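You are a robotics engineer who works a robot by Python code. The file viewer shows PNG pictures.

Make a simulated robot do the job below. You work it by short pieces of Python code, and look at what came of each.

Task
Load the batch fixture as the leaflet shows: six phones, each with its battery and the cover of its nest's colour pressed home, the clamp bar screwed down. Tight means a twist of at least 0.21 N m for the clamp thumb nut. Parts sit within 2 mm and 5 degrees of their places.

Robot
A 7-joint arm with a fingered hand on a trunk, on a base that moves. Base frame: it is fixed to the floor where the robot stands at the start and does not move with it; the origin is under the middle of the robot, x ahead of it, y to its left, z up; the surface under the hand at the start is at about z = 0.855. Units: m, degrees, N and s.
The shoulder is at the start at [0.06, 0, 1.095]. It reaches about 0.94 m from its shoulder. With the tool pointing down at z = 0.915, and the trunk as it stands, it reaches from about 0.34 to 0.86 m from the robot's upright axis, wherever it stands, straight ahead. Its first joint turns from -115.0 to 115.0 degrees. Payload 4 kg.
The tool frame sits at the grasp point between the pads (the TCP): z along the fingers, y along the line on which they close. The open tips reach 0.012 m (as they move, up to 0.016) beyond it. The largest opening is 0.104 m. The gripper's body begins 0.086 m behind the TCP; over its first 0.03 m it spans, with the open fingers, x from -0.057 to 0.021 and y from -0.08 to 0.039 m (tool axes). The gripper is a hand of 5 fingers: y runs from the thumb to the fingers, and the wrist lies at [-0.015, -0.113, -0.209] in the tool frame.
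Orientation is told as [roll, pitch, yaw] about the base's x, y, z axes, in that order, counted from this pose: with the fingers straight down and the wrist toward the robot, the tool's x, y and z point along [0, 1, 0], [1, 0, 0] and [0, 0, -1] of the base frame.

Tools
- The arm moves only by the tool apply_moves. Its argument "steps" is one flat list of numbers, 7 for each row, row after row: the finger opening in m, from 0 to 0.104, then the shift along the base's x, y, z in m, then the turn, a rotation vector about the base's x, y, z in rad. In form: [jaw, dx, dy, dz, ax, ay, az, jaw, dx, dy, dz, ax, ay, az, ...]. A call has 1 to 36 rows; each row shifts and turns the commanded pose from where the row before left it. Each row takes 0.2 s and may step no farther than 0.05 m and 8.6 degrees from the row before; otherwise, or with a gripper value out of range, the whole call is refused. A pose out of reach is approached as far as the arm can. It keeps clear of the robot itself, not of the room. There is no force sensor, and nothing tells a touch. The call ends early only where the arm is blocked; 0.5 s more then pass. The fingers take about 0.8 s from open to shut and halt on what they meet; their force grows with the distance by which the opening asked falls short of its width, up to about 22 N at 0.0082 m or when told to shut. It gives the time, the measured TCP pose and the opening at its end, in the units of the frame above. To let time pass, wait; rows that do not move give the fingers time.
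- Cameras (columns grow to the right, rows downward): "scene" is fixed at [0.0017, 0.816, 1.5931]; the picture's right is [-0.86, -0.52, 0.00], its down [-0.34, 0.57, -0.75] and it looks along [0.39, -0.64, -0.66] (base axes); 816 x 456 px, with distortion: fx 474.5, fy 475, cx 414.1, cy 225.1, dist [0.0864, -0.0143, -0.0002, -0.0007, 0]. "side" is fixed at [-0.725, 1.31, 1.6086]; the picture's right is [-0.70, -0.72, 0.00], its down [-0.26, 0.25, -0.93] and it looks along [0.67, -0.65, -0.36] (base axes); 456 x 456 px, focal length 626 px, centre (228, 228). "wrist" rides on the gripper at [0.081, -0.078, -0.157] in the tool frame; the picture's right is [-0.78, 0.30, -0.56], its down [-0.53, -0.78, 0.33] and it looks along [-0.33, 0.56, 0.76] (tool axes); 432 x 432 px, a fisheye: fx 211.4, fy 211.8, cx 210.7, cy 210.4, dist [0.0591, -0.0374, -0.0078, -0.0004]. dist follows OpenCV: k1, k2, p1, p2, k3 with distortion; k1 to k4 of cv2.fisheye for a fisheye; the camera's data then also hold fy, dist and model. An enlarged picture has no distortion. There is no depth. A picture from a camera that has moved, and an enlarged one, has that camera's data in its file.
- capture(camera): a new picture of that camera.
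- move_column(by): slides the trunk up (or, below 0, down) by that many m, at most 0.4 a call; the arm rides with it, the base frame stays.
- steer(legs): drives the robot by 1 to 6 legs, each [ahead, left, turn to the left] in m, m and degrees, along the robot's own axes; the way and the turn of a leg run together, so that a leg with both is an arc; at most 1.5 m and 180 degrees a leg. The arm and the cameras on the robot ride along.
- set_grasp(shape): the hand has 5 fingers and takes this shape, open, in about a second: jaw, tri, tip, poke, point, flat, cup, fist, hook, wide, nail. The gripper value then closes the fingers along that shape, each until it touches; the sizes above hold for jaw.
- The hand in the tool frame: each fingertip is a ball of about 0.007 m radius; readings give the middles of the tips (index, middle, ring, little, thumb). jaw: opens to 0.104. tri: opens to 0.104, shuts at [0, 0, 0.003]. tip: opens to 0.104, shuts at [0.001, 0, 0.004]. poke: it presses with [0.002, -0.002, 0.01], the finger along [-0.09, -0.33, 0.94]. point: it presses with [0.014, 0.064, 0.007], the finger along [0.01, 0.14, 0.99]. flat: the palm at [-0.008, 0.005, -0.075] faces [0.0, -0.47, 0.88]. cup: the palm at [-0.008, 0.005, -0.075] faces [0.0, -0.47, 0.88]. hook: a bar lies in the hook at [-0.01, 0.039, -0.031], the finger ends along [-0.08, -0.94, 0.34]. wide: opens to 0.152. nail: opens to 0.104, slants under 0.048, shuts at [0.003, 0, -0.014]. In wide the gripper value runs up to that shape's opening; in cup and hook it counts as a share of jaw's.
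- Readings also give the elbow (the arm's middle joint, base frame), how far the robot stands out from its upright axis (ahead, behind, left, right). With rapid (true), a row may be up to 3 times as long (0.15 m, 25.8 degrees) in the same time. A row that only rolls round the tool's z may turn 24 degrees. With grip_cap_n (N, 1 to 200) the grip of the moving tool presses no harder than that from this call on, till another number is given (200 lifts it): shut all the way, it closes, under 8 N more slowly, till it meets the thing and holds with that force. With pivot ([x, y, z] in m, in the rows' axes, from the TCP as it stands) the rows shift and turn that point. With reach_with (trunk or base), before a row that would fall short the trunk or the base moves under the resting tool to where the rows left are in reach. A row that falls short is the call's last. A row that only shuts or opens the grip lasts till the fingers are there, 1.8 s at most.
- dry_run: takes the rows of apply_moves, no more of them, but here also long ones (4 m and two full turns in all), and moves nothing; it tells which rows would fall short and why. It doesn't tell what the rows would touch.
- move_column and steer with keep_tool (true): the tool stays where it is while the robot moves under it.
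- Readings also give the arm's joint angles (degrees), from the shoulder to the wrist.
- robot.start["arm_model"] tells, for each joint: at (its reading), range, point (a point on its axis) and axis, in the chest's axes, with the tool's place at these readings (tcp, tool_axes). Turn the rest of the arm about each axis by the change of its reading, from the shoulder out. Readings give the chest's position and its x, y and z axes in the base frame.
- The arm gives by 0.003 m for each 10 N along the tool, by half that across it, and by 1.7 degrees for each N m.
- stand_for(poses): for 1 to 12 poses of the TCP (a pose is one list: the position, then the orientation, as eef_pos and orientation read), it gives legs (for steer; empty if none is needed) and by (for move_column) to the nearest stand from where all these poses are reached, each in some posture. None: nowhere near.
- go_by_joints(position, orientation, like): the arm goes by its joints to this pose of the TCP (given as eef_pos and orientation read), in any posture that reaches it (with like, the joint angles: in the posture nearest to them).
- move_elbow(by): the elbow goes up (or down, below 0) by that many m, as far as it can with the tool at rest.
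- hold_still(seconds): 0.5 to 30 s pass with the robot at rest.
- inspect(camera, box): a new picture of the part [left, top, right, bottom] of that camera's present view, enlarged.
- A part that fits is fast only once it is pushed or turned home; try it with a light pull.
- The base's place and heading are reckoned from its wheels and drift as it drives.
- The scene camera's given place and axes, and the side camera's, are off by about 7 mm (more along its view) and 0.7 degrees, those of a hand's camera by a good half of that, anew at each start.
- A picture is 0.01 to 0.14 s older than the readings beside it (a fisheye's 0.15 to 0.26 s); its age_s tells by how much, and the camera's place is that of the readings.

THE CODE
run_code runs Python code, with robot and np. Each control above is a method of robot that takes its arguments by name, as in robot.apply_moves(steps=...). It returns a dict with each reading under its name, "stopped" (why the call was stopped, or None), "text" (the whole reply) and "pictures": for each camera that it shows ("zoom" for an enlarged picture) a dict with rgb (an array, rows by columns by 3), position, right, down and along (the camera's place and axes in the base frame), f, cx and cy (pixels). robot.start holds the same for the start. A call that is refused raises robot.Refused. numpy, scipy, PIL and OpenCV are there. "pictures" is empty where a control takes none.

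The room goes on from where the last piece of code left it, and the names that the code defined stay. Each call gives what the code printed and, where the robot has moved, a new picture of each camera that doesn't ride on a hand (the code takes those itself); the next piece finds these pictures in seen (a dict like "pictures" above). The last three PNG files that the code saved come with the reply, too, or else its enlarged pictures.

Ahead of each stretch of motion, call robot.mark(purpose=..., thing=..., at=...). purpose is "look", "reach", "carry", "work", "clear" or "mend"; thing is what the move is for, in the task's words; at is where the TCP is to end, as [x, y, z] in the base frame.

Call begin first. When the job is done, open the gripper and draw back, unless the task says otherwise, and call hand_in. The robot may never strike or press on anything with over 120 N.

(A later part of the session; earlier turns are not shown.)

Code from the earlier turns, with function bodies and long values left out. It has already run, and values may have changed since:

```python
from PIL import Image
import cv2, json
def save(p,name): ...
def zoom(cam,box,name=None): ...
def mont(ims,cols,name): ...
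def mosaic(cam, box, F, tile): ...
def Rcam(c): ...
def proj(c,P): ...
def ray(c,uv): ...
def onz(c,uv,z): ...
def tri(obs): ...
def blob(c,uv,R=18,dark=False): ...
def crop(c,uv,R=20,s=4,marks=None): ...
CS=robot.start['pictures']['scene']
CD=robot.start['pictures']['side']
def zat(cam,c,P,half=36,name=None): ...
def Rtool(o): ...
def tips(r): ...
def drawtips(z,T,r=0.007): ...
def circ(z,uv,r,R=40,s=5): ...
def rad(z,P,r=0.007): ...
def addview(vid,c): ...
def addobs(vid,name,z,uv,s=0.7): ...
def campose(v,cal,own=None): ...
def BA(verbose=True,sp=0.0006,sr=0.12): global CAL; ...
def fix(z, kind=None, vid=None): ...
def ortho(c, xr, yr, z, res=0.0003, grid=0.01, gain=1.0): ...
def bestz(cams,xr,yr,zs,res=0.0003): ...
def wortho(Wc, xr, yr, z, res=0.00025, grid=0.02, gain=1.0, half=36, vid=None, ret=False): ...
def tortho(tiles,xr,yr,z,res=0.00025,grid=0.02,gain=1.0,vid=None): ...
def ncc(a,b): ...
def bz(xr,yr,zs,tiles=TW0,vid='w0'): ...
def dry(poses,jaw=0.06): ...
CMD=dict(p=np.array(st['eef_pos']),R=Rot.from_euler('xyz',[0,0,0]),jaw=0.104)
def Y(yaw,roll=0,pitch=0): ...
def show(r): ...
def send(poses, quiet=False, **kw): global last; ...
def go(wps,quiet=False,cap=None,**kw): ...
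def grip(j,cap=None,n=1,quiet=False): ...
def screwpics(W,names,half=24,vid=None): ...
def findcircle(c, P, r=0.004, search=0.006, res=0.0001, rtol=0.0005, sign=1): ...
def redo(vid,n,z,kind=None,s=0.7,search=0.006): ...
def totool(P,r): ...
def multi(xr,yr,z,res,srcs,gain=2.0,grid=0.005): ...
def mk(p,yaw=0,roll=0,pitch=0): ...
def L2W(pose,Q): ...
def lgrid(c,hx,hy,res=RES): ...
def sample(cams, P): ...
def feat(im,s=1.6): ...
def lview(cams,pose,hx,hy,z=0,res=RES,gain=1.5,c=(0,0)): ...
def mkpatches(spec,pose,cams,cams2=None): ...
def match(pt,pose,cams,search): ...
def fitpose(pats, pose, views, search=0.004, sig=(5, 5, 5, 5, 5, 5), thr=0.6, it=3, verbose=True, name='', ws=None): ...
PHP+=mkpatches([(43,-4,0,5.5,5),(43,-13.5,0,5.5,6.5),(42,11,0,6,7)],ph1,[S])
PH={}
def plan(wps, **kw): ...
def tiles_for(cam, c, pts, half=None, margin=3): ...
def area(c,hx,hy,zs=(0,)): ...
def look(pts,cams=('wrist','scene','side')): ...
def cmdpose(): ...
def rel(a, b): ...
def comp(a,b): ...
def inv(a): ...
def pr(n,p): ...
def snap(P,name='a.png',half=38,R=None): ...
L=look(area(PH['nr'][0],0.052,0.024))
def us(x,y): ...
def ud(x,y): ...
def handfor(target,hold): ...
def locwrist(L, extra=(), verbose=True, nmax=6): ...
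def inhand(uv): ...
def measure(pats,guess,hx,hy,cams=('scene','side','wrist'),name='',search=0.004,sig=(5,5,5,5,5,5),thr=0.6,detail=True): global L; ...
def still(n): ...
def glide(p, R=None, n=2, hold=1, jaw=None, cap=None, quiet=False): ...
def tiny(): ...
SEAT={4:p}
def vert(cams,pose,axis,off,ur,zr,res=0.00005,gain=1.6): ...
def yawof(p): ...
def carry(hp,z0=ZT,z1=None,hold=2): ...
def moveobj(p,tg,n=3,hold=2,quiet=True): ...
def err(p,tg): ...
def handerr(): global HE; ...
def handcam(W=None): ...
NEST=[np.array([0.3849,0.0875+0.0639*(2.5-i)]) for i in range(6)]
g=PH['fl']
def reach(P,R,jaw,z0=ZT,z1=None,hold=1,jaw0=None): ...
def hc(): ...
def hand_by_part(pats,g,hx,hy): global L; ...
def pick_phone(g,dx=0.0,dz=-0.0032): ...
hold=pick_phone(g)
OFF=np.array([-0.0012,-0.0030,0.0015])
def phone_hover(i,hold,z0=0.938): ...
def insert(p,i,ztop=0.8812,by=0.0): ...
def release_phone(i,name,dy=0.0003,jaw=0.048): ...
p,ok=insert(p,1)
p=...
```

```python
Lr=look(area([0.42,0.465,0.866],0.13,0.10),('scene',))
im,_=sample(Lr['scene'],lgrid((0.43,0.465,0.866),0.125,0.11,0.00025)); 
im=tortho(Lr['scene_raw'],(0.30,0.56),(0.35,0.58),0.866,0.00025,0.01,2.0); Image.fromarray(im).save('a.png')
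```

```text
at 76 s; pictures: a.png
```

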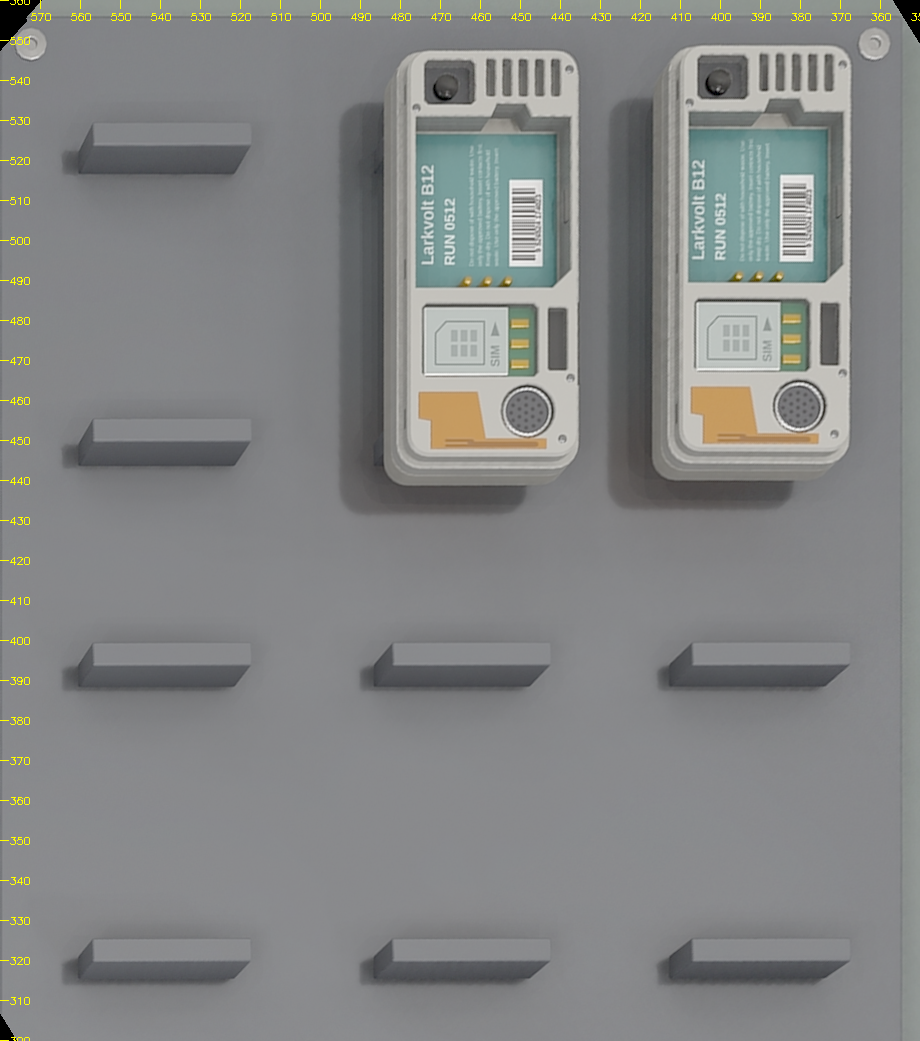

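```python
g=PH['fm']; P=L2W(g,[0.0155,0.0005,-0.003]); OFFP=np.array([-0.002,-0.0018,0.0008])
robot.mark(purpose="reach",thing="fifth phone",at=P.tolist())
r=reach(P-OFFP+[0,0,0.013],Y(90+yawof(g)),0.051,hold=0)
SEAT[1]=measure(PHP,mk([*NEST[1],0.8803]),0.052,0.024,cams=('scene','side'),name='seated')
def pick_phone(g,dx=0.0,dz=-0.003,dy=0.0,n=3):
    h=hand_by_part(PHP,g,0.05,0.022); P=L2W(g,[dx,dy,dz])
    r=glide(CMD['p']+P-h[0],n=n,hold=0,quiet=True)
    r=grip(0.0,cap=16)
    L_=look(area(g[0],0.05,0.022),('wrist',)); q=fitpose(PHP,g,[L_['wrist']],name='in hand'); hold=rel(handcam(L_['W']),q); pr('true hold',hold)
    return hold
hold=pick_phone(g,0.0155,dy=0.0004)
PH['fr']=measure(PHP,PH['fr'],0.052,0.024,cams=('scene','side'),name='fr',sig=(5,5,0.1,0.1,0.1,5))
snap(CMD['p'],'a.png',24)
```

```text
t 79.0 pos [0.5058, 0.4658, 0.8868] ori [-0.2, 0.2, 89.9] w 0.0478 stopped None | cmd [0.5072 0.4645 0.8858] [ 0.    0.   90.06] 0.048
  tips [[0.0088, 0.0315, 0.0044], [-0.0076, 0.0308, 0.0039], [-0.0249, -0.0072, -0.0542], [-0.0355, -0.0085, -0.0616], [0.0001, -0.0321, 0.0033]] q [-30.5, 55.6, 12.4, 69.1, 32.4, 37.3, -77.4] chest [0.002, 0.0025, 1.0936]
seated all [384.27 183.85 880.4 ] [ 0.04 -0.02  0.03] n [14, 9] res med/max 0.6 1.9
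seen [490.14 464.39 873.94] [-0.   -0.02  0.09] n [13] res med/max 0.4 0.9
   hand-cmd [-1.85 -0.55  3.68]
t 81.4 pos [0.5059, 0.4639, 0.8701] ori [-0.3, 0.1, 89.9] w 0.0392 stopped None | cmd [0.507  0.4632 0.8699] [ 0.    0.   90.06] 0.0
  tips [[0.0085, 0.0257, 0.0038], [-0.0076, 0.027, 0.0045], [-0.0242, -0.0072, -0.062], [-0.0357, -0.0076, -0.0668], [0.0, -0.0275, 0.0025]] q [-29.8, 57.3, 13.2, 69.4, 32.5, 35.8, -78.8] chest [0.002, 0.0025, 1.0935]
in hand [489.88 463.78 876.65] [ 0.12 -0.12 -0.37] n [11] res med/max 0.2 0.4
true hold [ 0.33 16.02  5.69] [  0.2    0.31 -90.17]
fr all [490.83 395.1  876.6 ] [ 0.02 -0.   -0.15] n [11, 10] res med/max 0.4 1.3
at 81 s; pictures: scene, side, a.png
```

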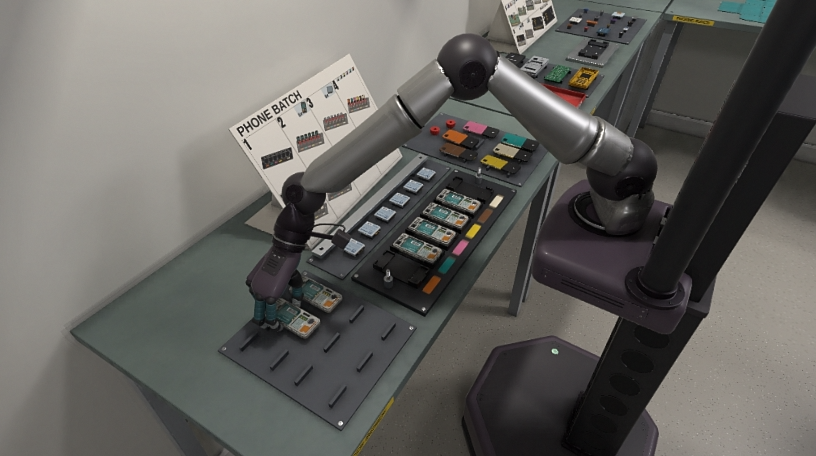

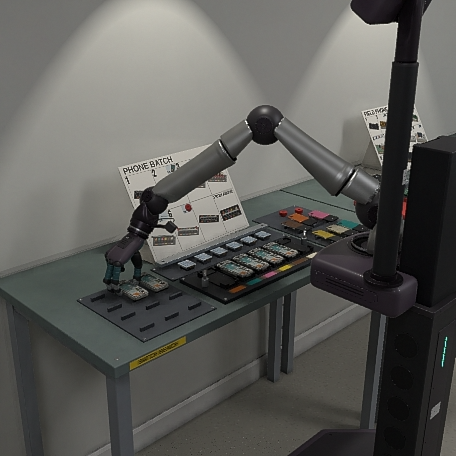

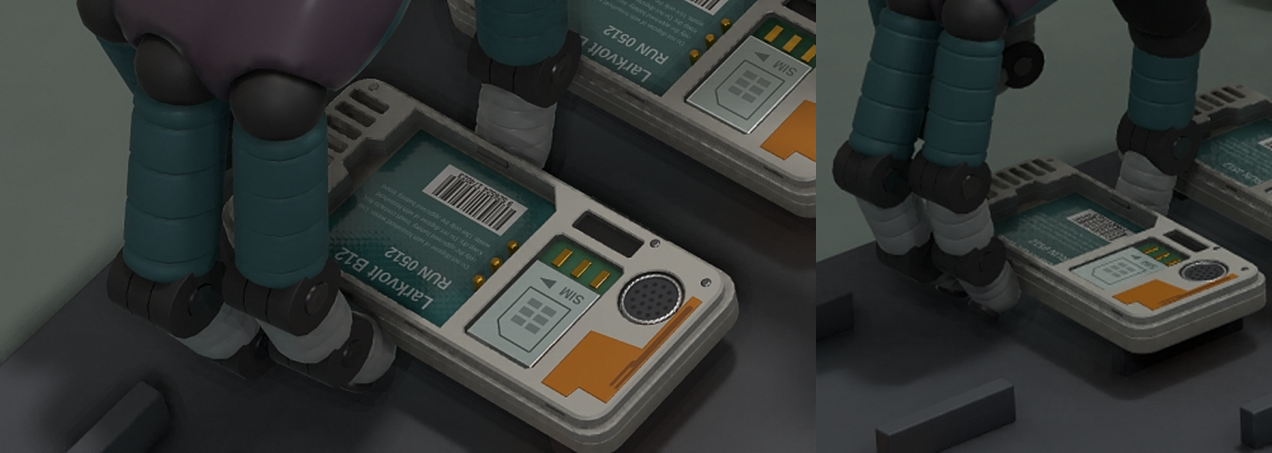

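```python
robot.mark(purpose="mend",thing="fifth phone",at=(CMD['p']+[0,0,0.003]).tolist())
r=grip(0.050,quiet=True)
r=glide(CMD['p']+[0,0,0.003],n=1,hold=1,quiet=True)
g=measure(PHP,g,0.052,0.024,cams=('scene','side'),sig=(5,5,0.1,0.1,0.1,5))
h=hand_by_part(PHP,g,0.05,0.022); pr('would hold',rel(h,g)); tiny()
```

```text
all [489.58 462.22 876.6 ] [-0.   -0.05 -0.1 ] n [13, 10] res med/max 0.7 1.3
seen [491.93 463.23 876.03] [ 0.01 -0.04 -0.15] n [11] res med/max 0.2 0.5
   hand-cmd [-2.21 -1.3   0.54]
would hold [ 0.27 15.18  3.26] [  0.24   0.4  -90.  ]
at 84 s; pictures: scene, side, t.png
```

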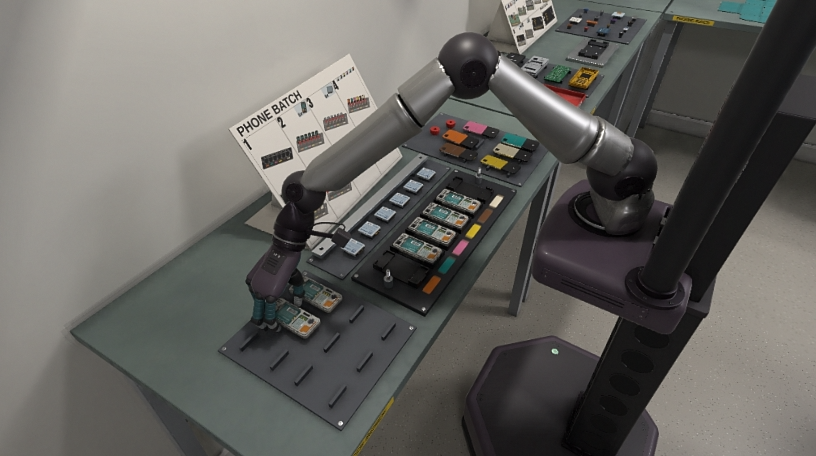

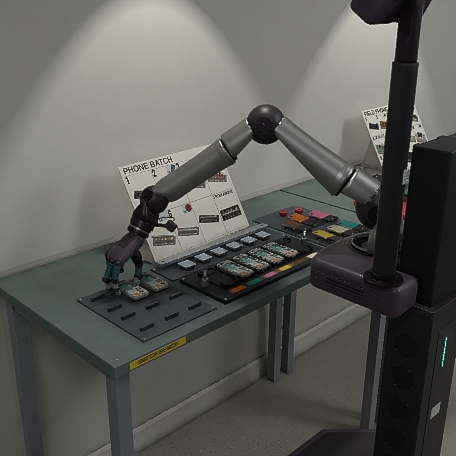

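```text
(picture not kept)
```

```python
robot.mark(purpose="reach",thing="fifth phone",at=CMD['p'].tolist())
r=grip(0.0,cap=18,quiet=True)
def inhand_pose(pats,g,hx,hy,**kw):
    global L
    L=look(area(g[0],hx,hy),('wrist',)); q=fitpose(pats,g,[L['wrist']],name='in hand',**kw); hold=rel(handcam(L['W']),q); pr('true hold',hold); return hold
hold=inhand_pose(PHP,g,0.05,0.022)
robot.mark(purpose="carry",thing="fifth phone to the cream nest",at=[0.400,NEST[5][1],0.88])
i=5
tg=mk([*NEST[i],0.902],0,0,-0.5); hp=handfor(tg,hold); hp=(hp[0]-OFF,hp[1])
r=carry(hp,0.942,hold=1)
p=measure(PHP,tg,0.052,0.024,search=0.006); err(p,tg); h=handerr(); pr('true hold',rel(h,p))
snap(CMD['p'],'a.png',24)
```

```text
in hand [491.45 463.46 875.55] [-0.11 -0.03 -0.77] n [11] res med/max 0.1 0.4
true hold [ 0.61 15.88  2.89] [  0.12   0.42 -90.66]
t 90.3 pos [0.4012, -0.0703, 0.8984] ori [-1.0, 0.1, 90.7] w 0.0385 stopped None | cmd [ 0.402  -0.0697  0.8979] [-0.91  0.13 90.65] 0.0
  tips [[0.0091, 0.0253, 0.004], [-0.0075, 0.0261, 0.0043], [-0.025, -0.0043, -0.0658], [-0.037, -0.0063, -0.0711], [0.0003, -0.0278, 0.0031]] q [32.9, 32.7, 6.8, 110.7, 34.1, 59.6, -141.5] chest [0.0018, -0.0013, 1.0938]
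  wrist cam off [-1.3  -2.37  1.51] [0.12 0.04 0.04] marks 8 max 4.4
 all [384.69 -71.23 900.55] [-0.05 -3.92  0.53] n [11, 9, 8] res med/max 0.6 2.9
   err [-0.21  1.02 -1.45] [-0.03 -3.42  0.53]
   hand-cmd [-0.94 -1.88  1.33] [ 0.01 -0.06  0.21]
true hold [ 0.58 16.36  1.63] [ 7.000e-02 -2.950e+00 -9.034e+01]
at 90 s; pictures: scene, side, a.png
```

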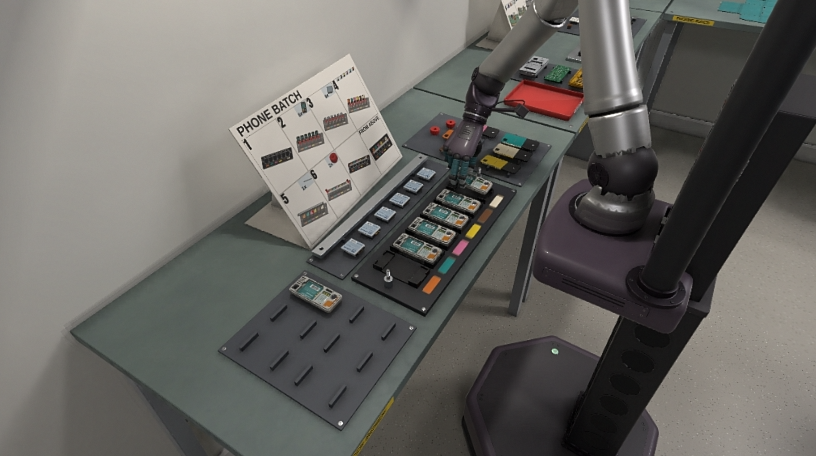

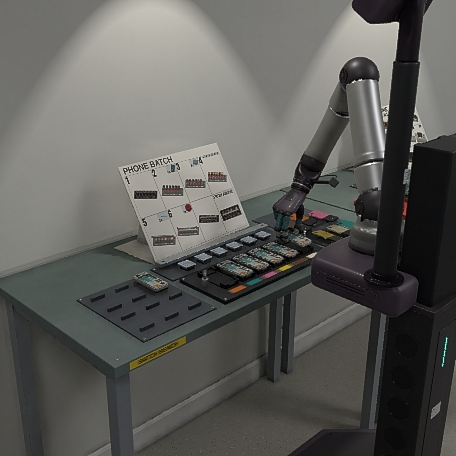

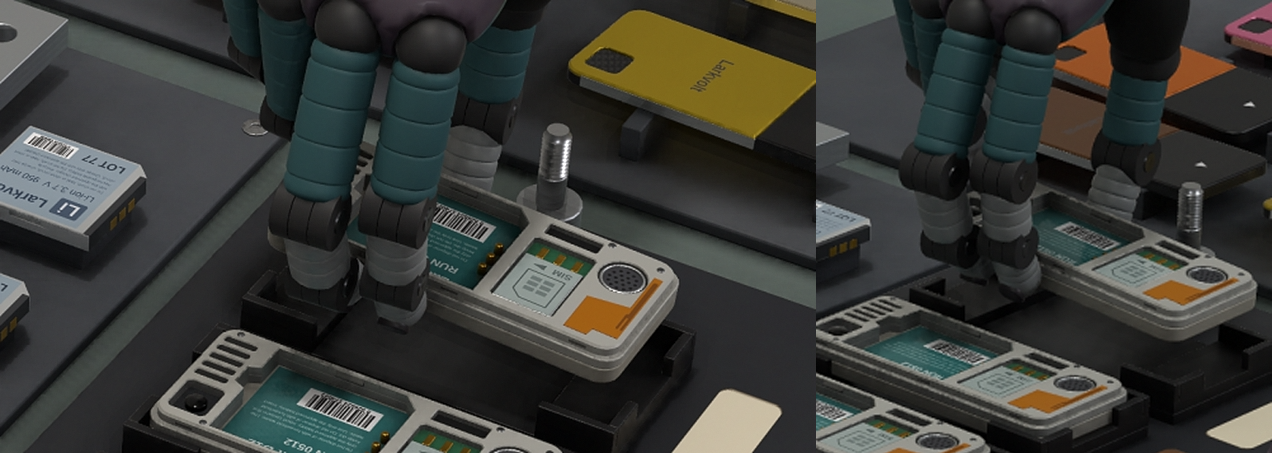

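```python
tg=mk([NEST[i][0]-0.0002,NEST[i][1]-0.0002,0.8900],0,0,-1.2)
moveobj(p,tg,n=3,hold=1); p=measure(PHP,tg,0.052,0.024); err(p,tg); h=handerr(); pr('true hold',rel(h,p)); tiny()
```

```text
wrist cam off [ 1.21 -1.75  0.02] [ 0.11 -0.02 -0.09] marks 8 max 6.7
 all [384.99 -72.19 890.08] [ 0.29 -1.83 -0.15] n [11, 9, 7] res med/max 1.6 6.4
   err [0.29 0.26 0.08] [ 0.29 -0.63 -0.14]
   hand-cmd [-0.52 -1.67  1.81] [-0.01 -0.55  0.14]
true hold [ 0.62 16.43  1.41] [  0.39  -3.09 -90.42]
at 91 s; pictures: scene, side, t.png
```

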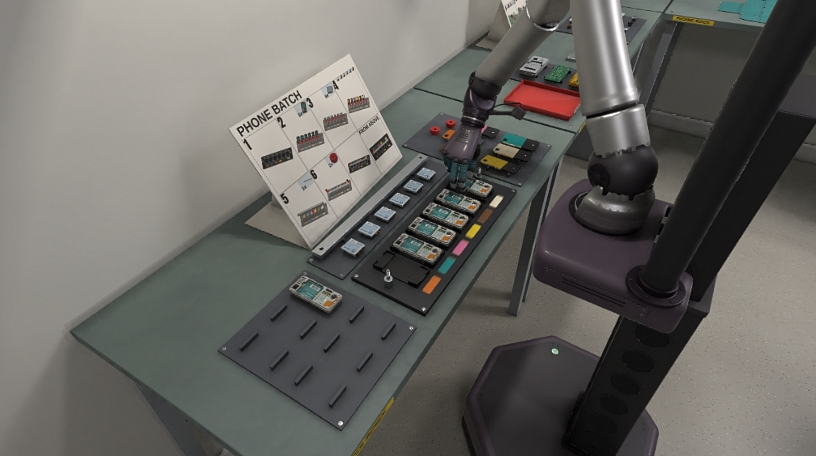

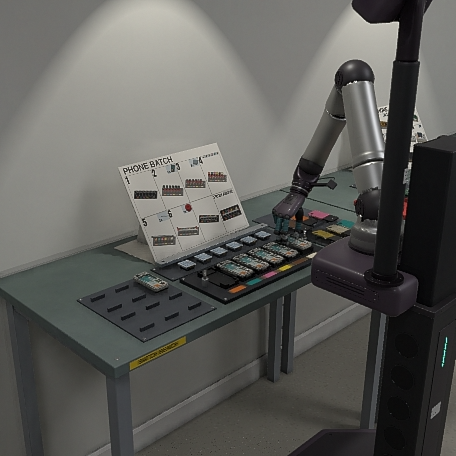

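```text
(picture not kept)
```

```python
p,ok=insert(p,5,ztop=0.8822,by=-0.0001)
snap(CMD['p'],'a.png',20)
```

```text
wrist cam off [-0.24 -1.06  0.63] [ 0.08 -0.    0.03] marks 8 max 4.3
 all [384.28 -72.19 884.42] [ 0.85 -2.46  0.73] n [11, 9, 8] res med/max 0.6 2.8
   err [-0.62  0.06  4.12] [ 0.87 -2.45  0.75]
   hand-cmd [-0.62 -0.6   3.93] [ 0.46 -0.32  0.05]
in nest False
at 93 s; pictures: scene, side, a.png
```

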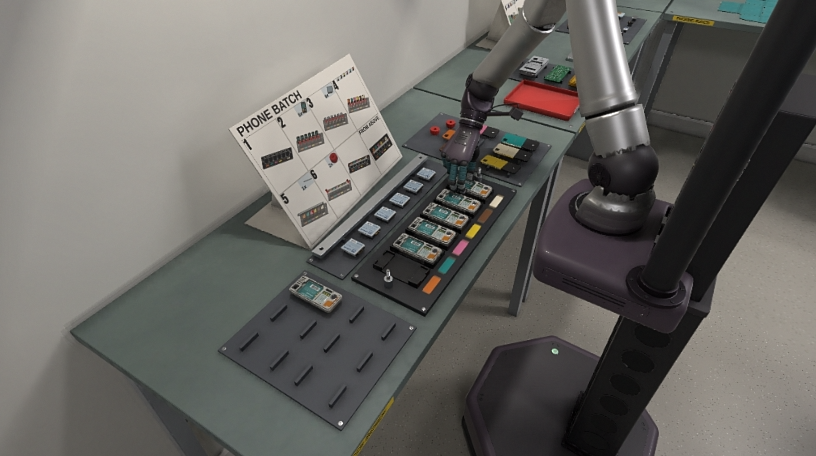

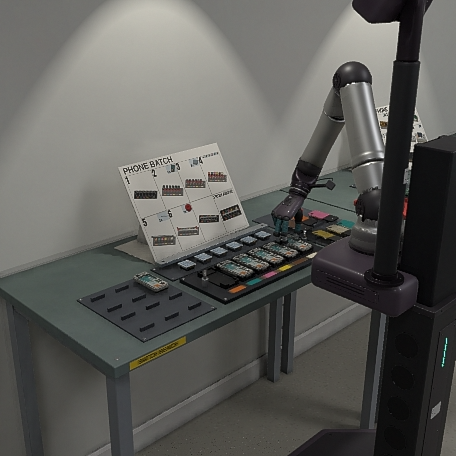

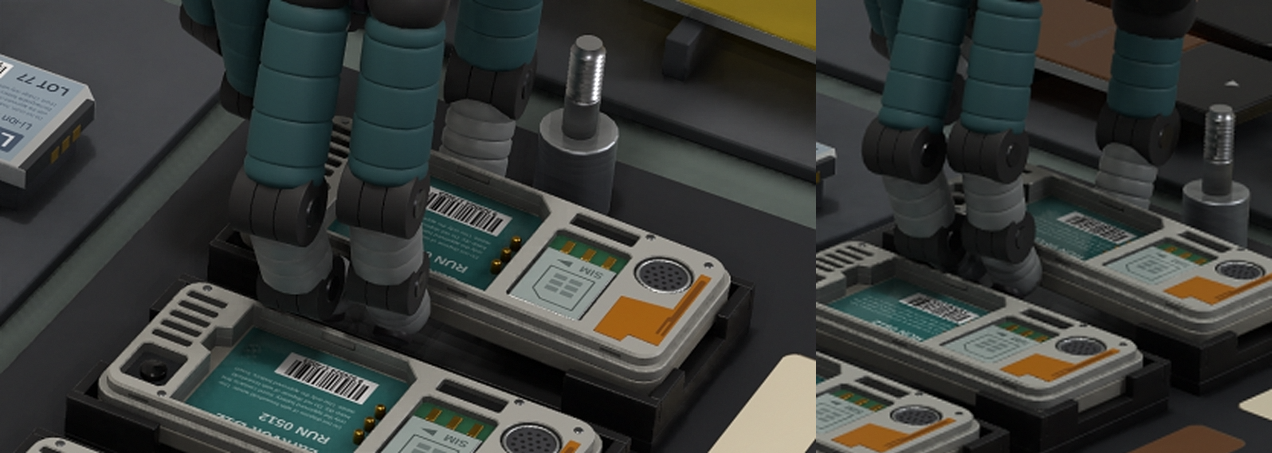

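```python
robot.mark(purpose="mend",thing="fifth phone into the cream nest",at=[0.400,NEST[5][1],0.881])
c0=CMD['p']+[0,-0.0007,0]; Rn=Y(-0.6)*CMD['R']
r=send([(CMD['p']+[0,-0.0003,0.002],CMD['R'],0),(c0+[0,0,0.0022],Rn,0),(c0+[0,0,0.0022],Rn,0),(c0+[0,0,0.001],Y(0,0,0.5)*Rn,0),(c0,Y(0,0,0.8)*Rn,0),(c0,Y(0,0,0.8)*Rn,0)],quiet=True)
tg=mk([*NEST[5],0.8803]); p=measure(PHP,p,0.052,0.024); e,a=err(p,tg); h=handerr(); tiny()
```

```text
wrist cam off [0.57 0.21 0.71] [-0.04 -0.12  0.14] marks 8 max 4.8
 all [384.71 -72.5  884.84] [0.66 0.57 0.33] n [11, 10, 7] res med/max 0.8 4.8
   err [-0.19 -0.25  4.54] [0.66 0.57 0.32]
   hand-cmd [-0.43 -0.42  3.68] [ 0.62 -0.83  0.35]
at 94 s; pictures: scene, side, t.png
```

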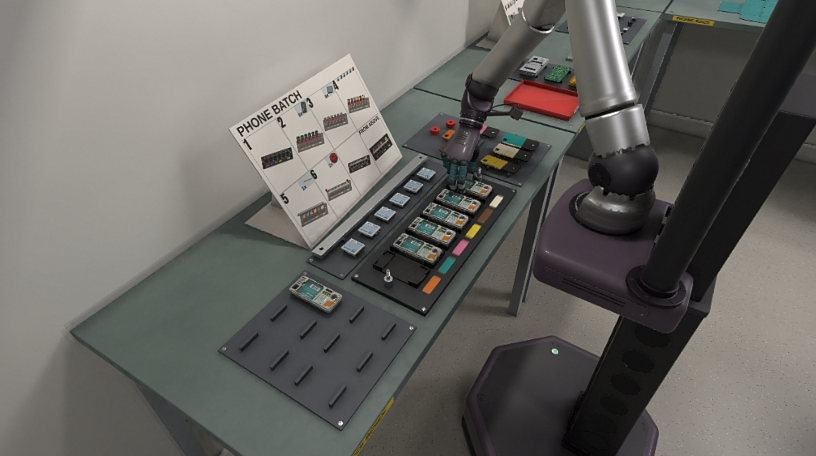

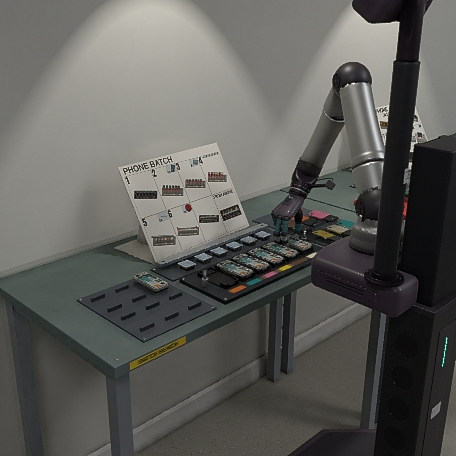

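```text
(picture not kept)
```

```python
a=lview(L['wloc'],mk([*NEST[5],0.8755]),0.02,0.035,res=0.00008,gain=2.2,c=(-0.045,0))
cx=-0.045
for y in (-0.0231,0.0231): u=int(round((0.035-y)/0.00008)); cv2.line(a,(u,0),(u,60),(255,0,0),1)
Image.fromarray(a).save('a.png')
Wf=fix(L['W'],'wrist'); z1=zat('wrist',Wf,CMD['p']+[0.005,0.032,0],26)
z2=zat('side',fix(CD),CMD['p']+[0,0.03,0],14); z3=zat('scene',fix(CS),CMD['p']+[0,0.03,0],14)
def br(im,g=1.8): return (255*(im/255.)**(1/g)).astype(np.uint8)
Image.fromarray(np.hstack([br(z1['rgb']),br(z2['rgb'][:432]),br(z3['rgb'][:432,150:650])])).save('b.png')
```

```text
at 94 s; pictures: a.png, b.png
```

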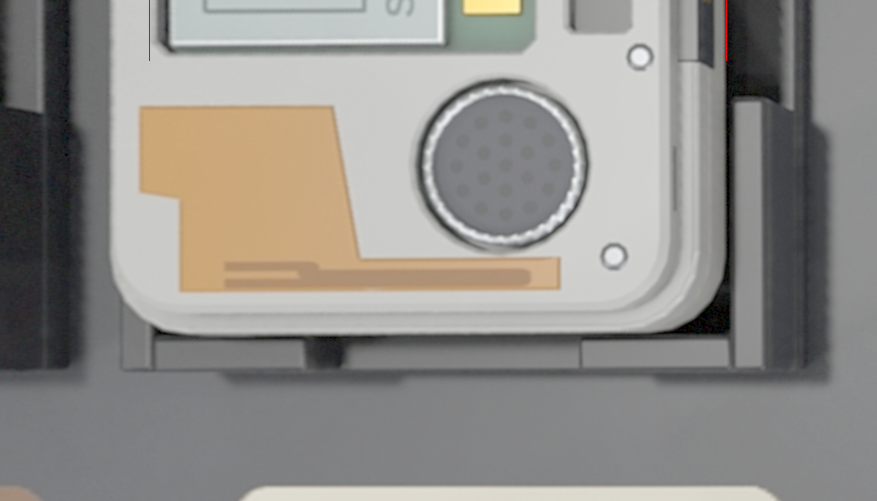

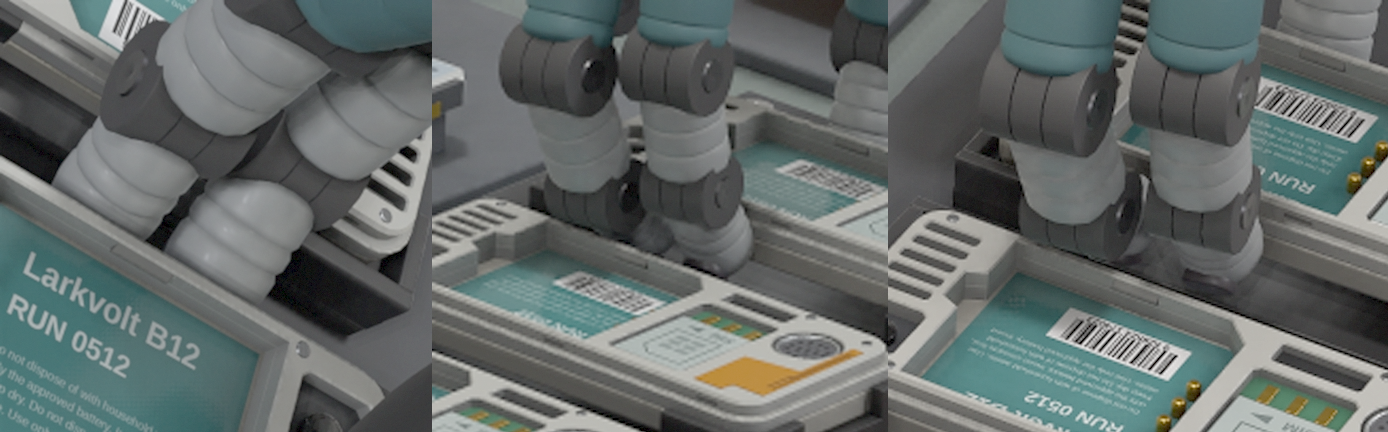

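```python
robot.mark(purpose="clear",thing="fifth phone",at=[0.400,NEST[5][1],0.935])
r=send([(CMD['p']+[0,-0.001,0.0015],CMD['R'],0.047)]*3)
p=measure(PHP,mk([*NEST[5],0.881]),0.052,0.024,name='released'); err(p,mk([*NEST[5],0.8803])); handerr()
snap(CMD['p'],'a.png',20)
```

```text
t 95.6 pos [0.4, -0.0744, 0.8824] ori [4.1, -0.1, 90.1] w 0.0467 stopped None | cmd [ 0.4011 -0.0729  0.8796] [ 4.44  0.37 89.68] 0.047
  tips [[0.0095, 0.0302, 0.0037], [-0.0094, 0.0298, 0.004], [-0.025, -0.0043, -0.0658], [-0.037, -0.0063, -0.0711], [0.0006, -0.0319, 0.0028]] q [30.1, 37.2, 4.0, 107.4, 32.9, 61.6, -137.8] chest [0.0008, -0.0006, 1.0949]
  wrist cam off [ 0.69 -0.17 -0.22] [-0.14 -0.12  0.07] marks 8 max 7.1
released all [384.59 -73.34 882.47] [ 1.08 -2.61 -0.1 ] n [11, 10, 8] res med/max 1.1 3.4
   err [-0.31 -1.09  2.17] [ 1.08 -2.61 -0.08]
   hand-cmd [ 0.09 -1.68  1.71] [ 0.37 -0.41  0.28]
at 96 s; pictures: scene, side, a.png
```

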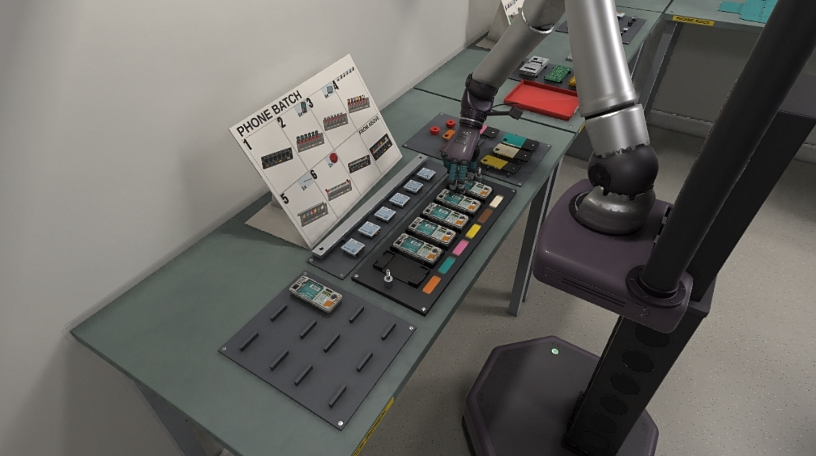

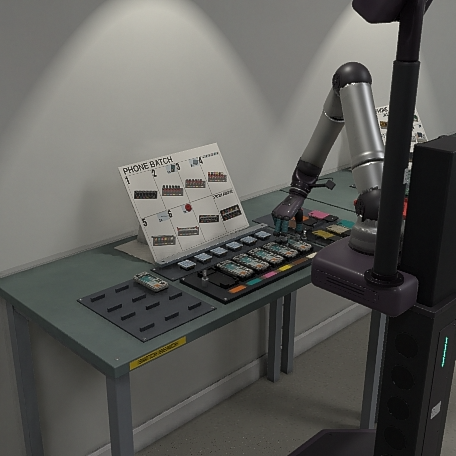

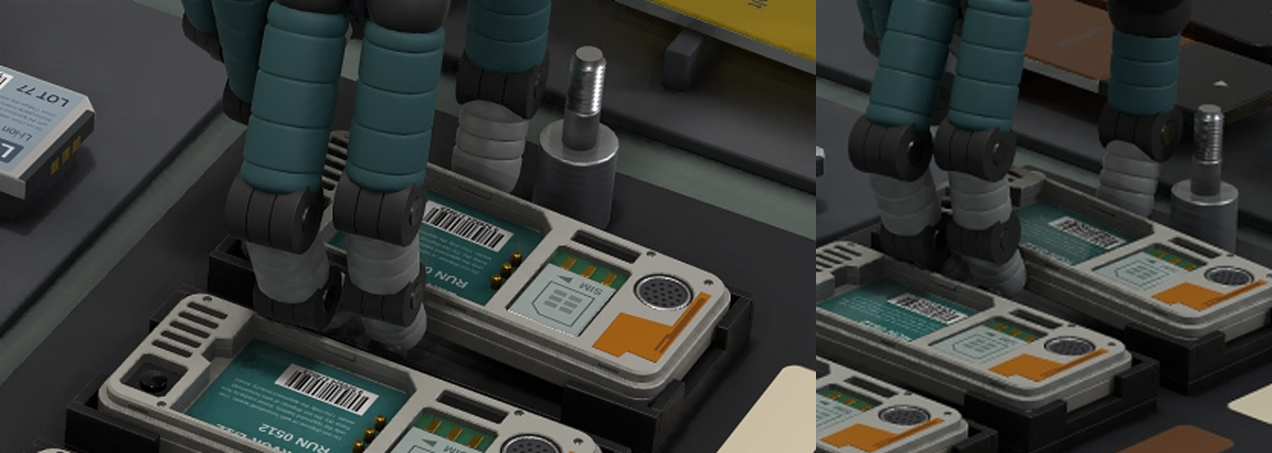

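```python
c0=CMD['p'].copy()
r=send([(c0+[0,0.0018,0.0012],CMD['R'],0.047),(c0+[0,0.0022,0.003],CMD['R'],0.0505),(c0+[0,0.0022,0.004],CMD['R'],0.0505)])
p=measure(PHP,mk([*NEST[5],0.881]),0.052,0.024,name='released'); err(p,mk([*NEST[5],0.8803])); handerr()
q=measure(PHP,mk([*NEST[4],0.8803]),0.052,0.024,cams=('scene','side'),name='neighbour'); tiny()
```

```text
t 96.8 pos [0.4006, -0.0716, 0.8857] ori [4.4, 0.1, 89.9] w 0.0511 stopped None | cmd [ 0.4011 -0.0707  0.8836] [ 4.44  0.37 89.68] 0.0505
  tips [[0.009, 0.0321, 0.0034], [-0.0086, 0.0329, 0.0035], [-0.0254, -0.0065, -0.0558], [-0.0357, -0.0078, -0.0629], [0.0003, -0.0346, 0.0034]] q [29.7, 36.7, 4.1, 107.4, 32.7, 61.8, -136.9] chest [0.001, -0.0008, 1.0949]
  wrist cam off [-0.64 -0.57 -0.27] [0.08 0.09 0.  ] marks 8 max 6.8
released all [384.73 -73.17 880.02] [0.3  0.02 0.01] n [12, 9, 6] res med/max 0.6 3.1
   err [-0.17 -0.92 -0.28] [0.3  0.02 0.01]
   hand-cmd [ 0.45 -2.25  1.36] [ 0.31 -0.09  0.22]
neighbour all [384.42  -7.6  880.45] [ 0.18 -0.16  0.13] n [12, 10] res med/max 0.5 2.2
at 97 s; pictures: scene, side, t.png
```

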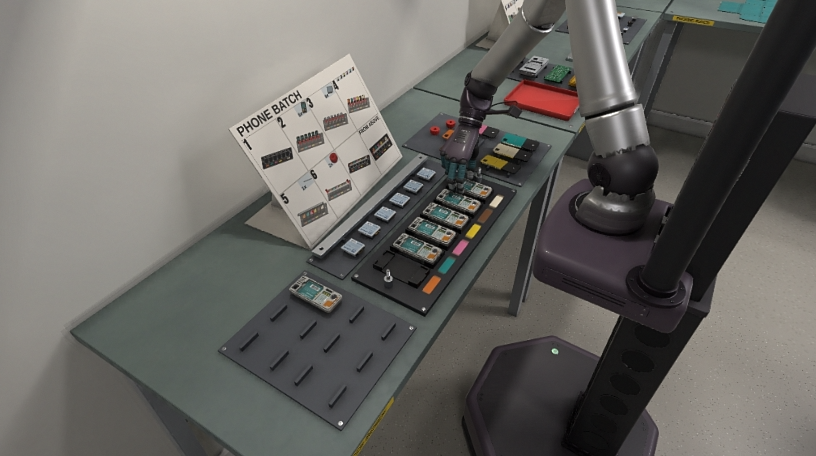

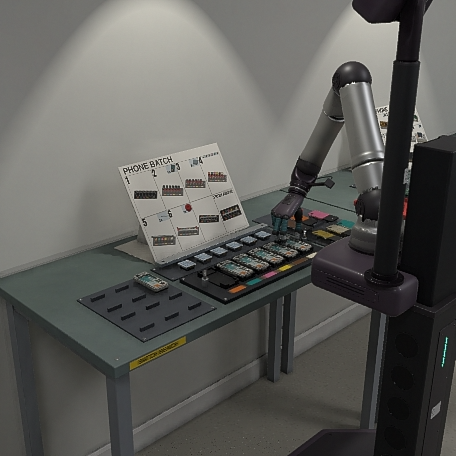

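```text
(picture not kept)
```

```python
SEAT[5]=p
g=PH['fr']; P=L2W(g,[0.018,0.0,-0.003]); OFFP=np.array([-0.0017,-0.0015,0.0007])
robot.mark(purpose="reach",thing="sixth phone",at=P.tolist())
r=reach(P-OFFP+[0,0,0.010],Y(90+yawof(g)),0.056,hold=0)
r=glide(P-OFFP,n=2,hold=0,quiet=True)
h=hand_by_part(PHP,g,0.05,0.022); hd=rel(h,g); pr('would hold',hd); tiny()
if abs(hd[0][2]-0.003)>0.0007 or abs(hd[0][1]-0.018)>0.001:
    r=glide(CMD['p']+P-h[0],n=1,hold=0,quiet=True); print('trimmed')
r=grip(0.0,cap=20,quiet=True)
hold=inhand_pose(PHP,g,0.05,0.022)
```

```text
t 101.3 pos [0.511, 0.3952, 0.8846] ori [-0.2, 0.3, 90.2] w 0.0549 stopped None | cmd [0.5105 0.3966 0.8829] [ 0.    0.   89.85] 0.056
  tips [[0.0088, 0.0351, 0.004], [-0.0089, 0.0348, 0.0038], [-0.0246, -0.0068, -0.0548], [-0.0363, -0.0079, -0.0625], [-0.0003, -0.0357, 0.0032]] q [-22.4, 51.5, 14.1, 78.5, 35.8, 36.8, -87.3] chest [0.0018, 0.0008, 1.0948]
seen [492.36 396.16 875.62] [ 0.02 -0.03 -0.01] n [12] res med/max 0.3 1.7
   hand-cmd [-0.63 -1.7   2.79]
would hold [ 0.3  19.06  1.03] [  0.14   0.35 -90.33]
trimmed
in hand [491.8  396.01 875.62] [ 0.19  0.   -0.52] n [11] res med/max 0.2 0.5
true hold [ 0.4  17.73  4.68] [  0.3    0.29 -90.61]
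at 105 s; pictures: scene, side, t.png
```

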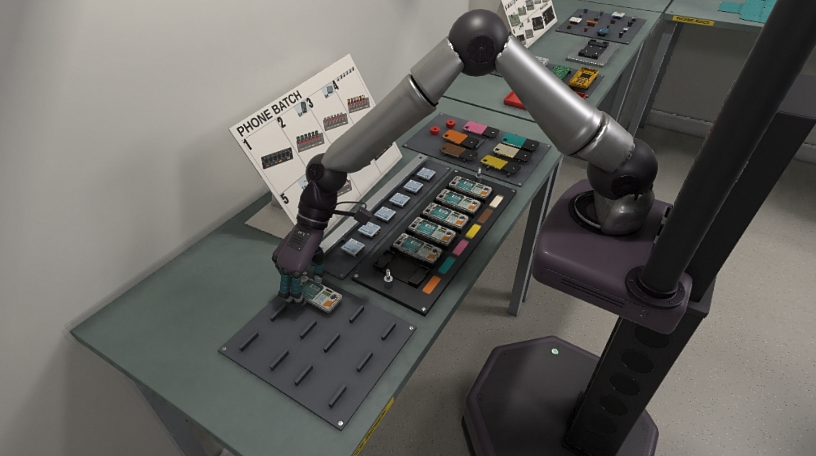

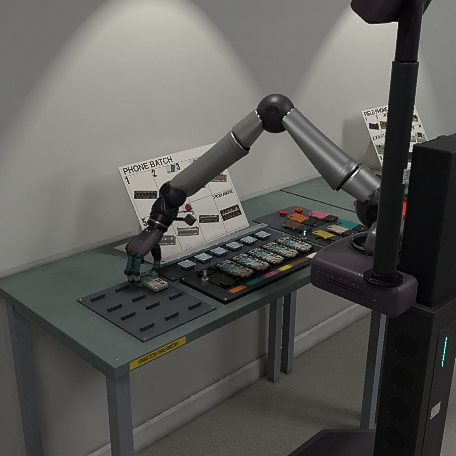

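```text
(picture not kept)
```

```python
robot.mark(purpose="carry",thing="sixth phone to the orange nest",at=[0.403,NEST[0][1],0.88])
i=0
hold2=comp(hold,mk([0,0,-0.001],0,0,-3.0))   # expected sag
tg=mk([*NEST[i],0.905],0,0,-1.0); hp=handfor(tg,hold2); hp=(hp[0]-[-0.001,-0.002,0.0015],hp[1])
r=carry(hp,0.942,hold=1)
p=measure(PHP,tg,0.052,0.024,search=0.006); err(p,tg); h=handerr(); pr('true hold',rel(h,p))
snap(CMD['p'],'a.png',24)
```

```text
t 107.5 pos [0.4021, 0.2465, 0.9013] ori [1.5, 0.4, 90.8] w 0.0361 stopped None | cmd [0.4035 0.249  0.8993] [ 1.71  0.29 90.62] 0.0
  tips [[0.0095, 0.0257, 0.0046], [-0.0085, 0.0262, 0.004], [-0.0247, -0.004, -0.0658], [-0.0374, -0.0049, -0.0712], [0.0002, -0.0275, 0.0034]] q [-3.4, 32.9, 20.3, 112.8, 47.5, 33.7, -110.4] chest [0.0011, 0.0009, 1.095]
  wrist cam off [ 0.15 -0.15  1.81] [0.11 0.02 0.1 ] marks 6 max 1.3
 all [384.23 246.61 906.67] [-0.15 -0.09  0.51] n [11, 11, 9] res med/max 1.2 12.9
   err [-0.67 -0.64  1.67] [-0.16  0.91  0.51]
   hand-cmd [-0.55 -3.08  4.48] [ 0.14 -0.34  0.06]
true hold [ 0.88 18.81  2.45] [ -0.    -1.46 -90.17]
at 108 s; pictures: scene, side, a.png
```

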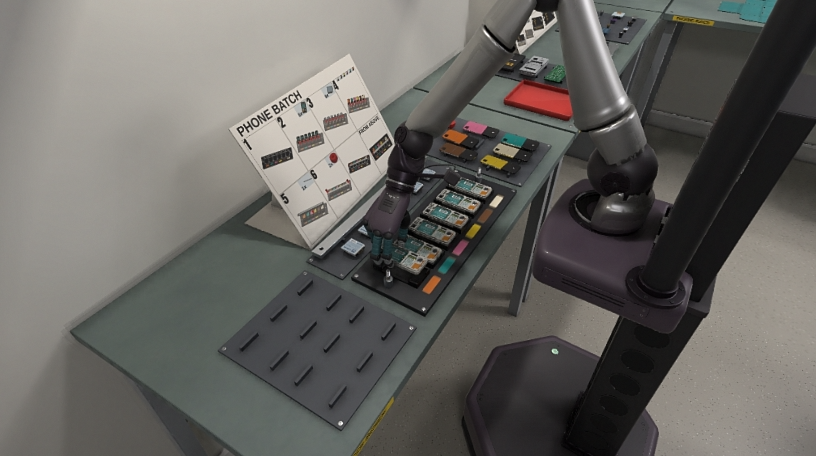

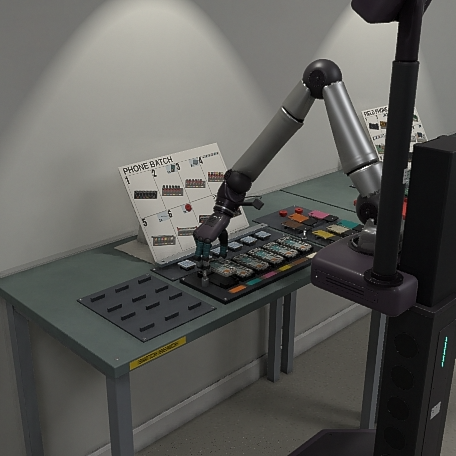

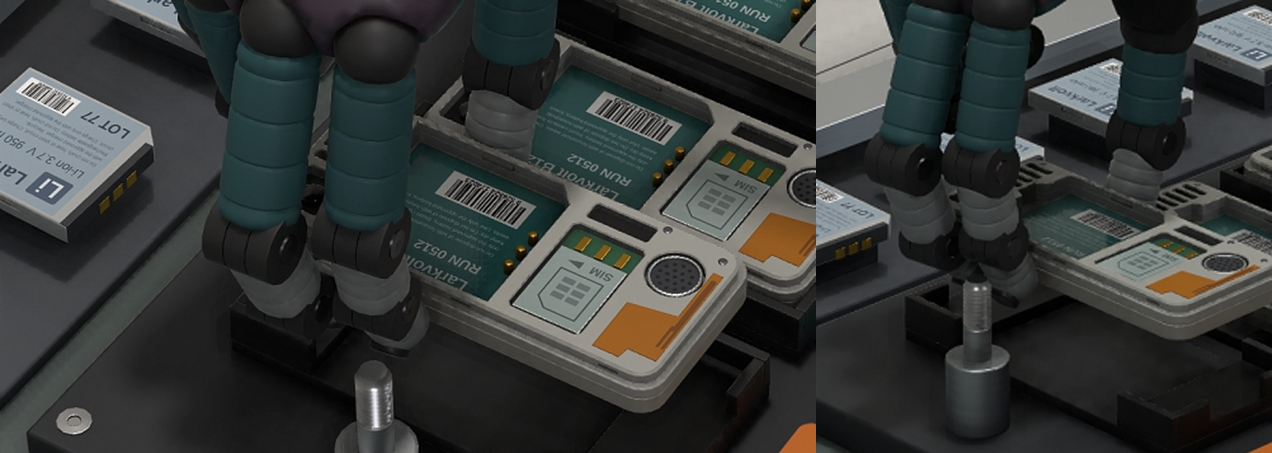

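```python
tg=mk([NEST[i][0]-0.0004,NEST[i][1]-0.0006,0.8920],0,0,-1.0)
moveobj(p,tg,n=3,hold=1); p=measure(PHP,tg,0.052,0.024); err(p,mk([*NEST[i],0.889])); h=handerr(); pr('true hold',rel(h,p)); snap(CMD['p'],'a.png',24)
```

```text
wrist cam off [ 0.45 -2.08  0.9 ] [ 0.04  0.   -0.03] marks 5 max 1.7
 all [384.22 247.21 890.63] [-0.38 -1.2   0.27] n [11, 11, 8] res med/max 1.2 2.2
   err [-0.68 -0.04  1.63] [-0.38 -1.2   0.27]
   hand-cmd [-1.53 -2.07  1.85] [-0.19 -0.26  0.25]
true hold [ 0.47 18.22  3.67] [-5.000e-02 -1.730e+00 -9.009e+01]
at 109 s; pictures: scene, side, a.png
```

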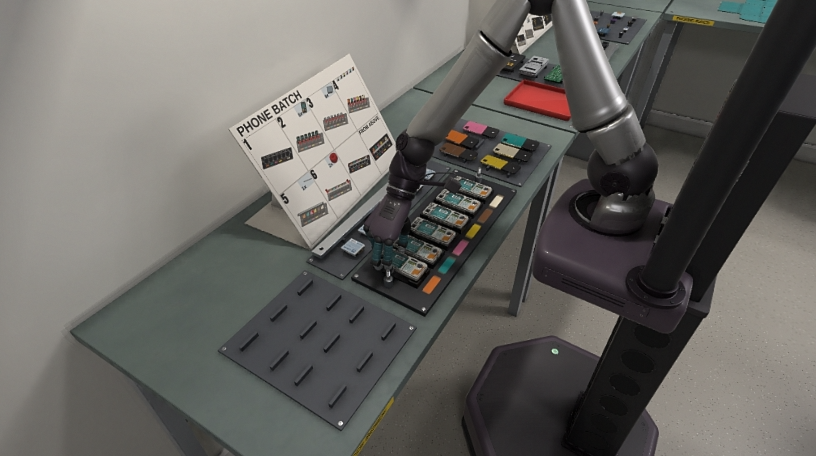

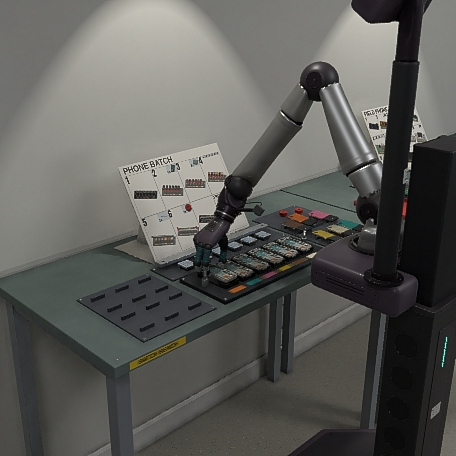

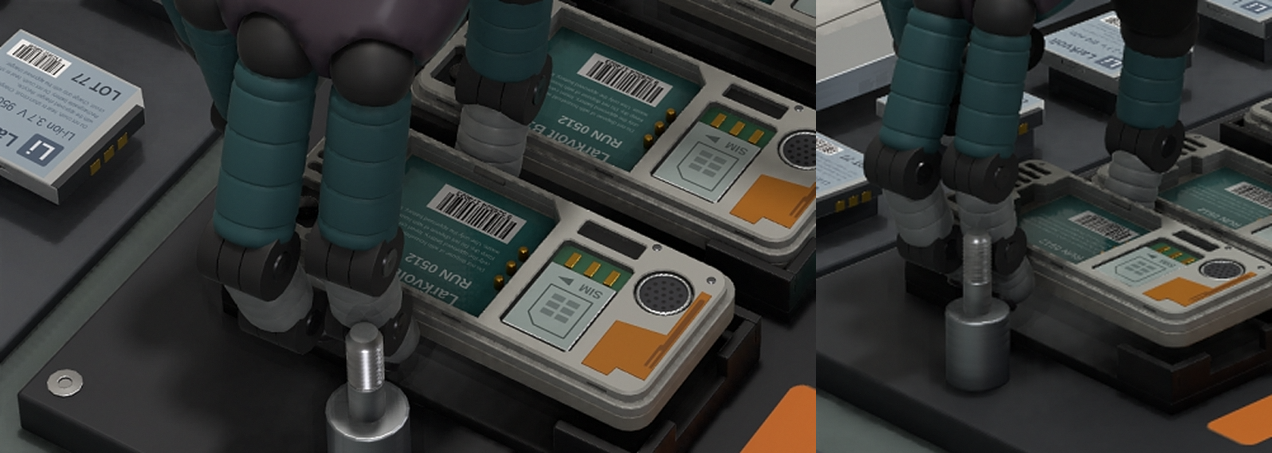

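```python
p,ok=insert(p,0,ztop=0.8825,by=-0.0001)
snap(CMD['p'],'a.png',24)
```

```text
wrist cam off [ 0.68 -2.55  0.97] [ 0.03 -0.01  0.05] marks 5 max 1.4
 all [384.4  247.71 882.7 ] [ 0.28 -0.68 -0.28] n [11, 11, 8] res med/max 0.8 1.8
   err [-0.5   0.46  2.4 ] [ 0.27 -0.68 -0.28]
   hand-cmd [-1.32 -1.47  2.1 ] [ 0.07 -0.42  0.09]
in nest True
at 110 s; pictures: scene, side, a.png
```

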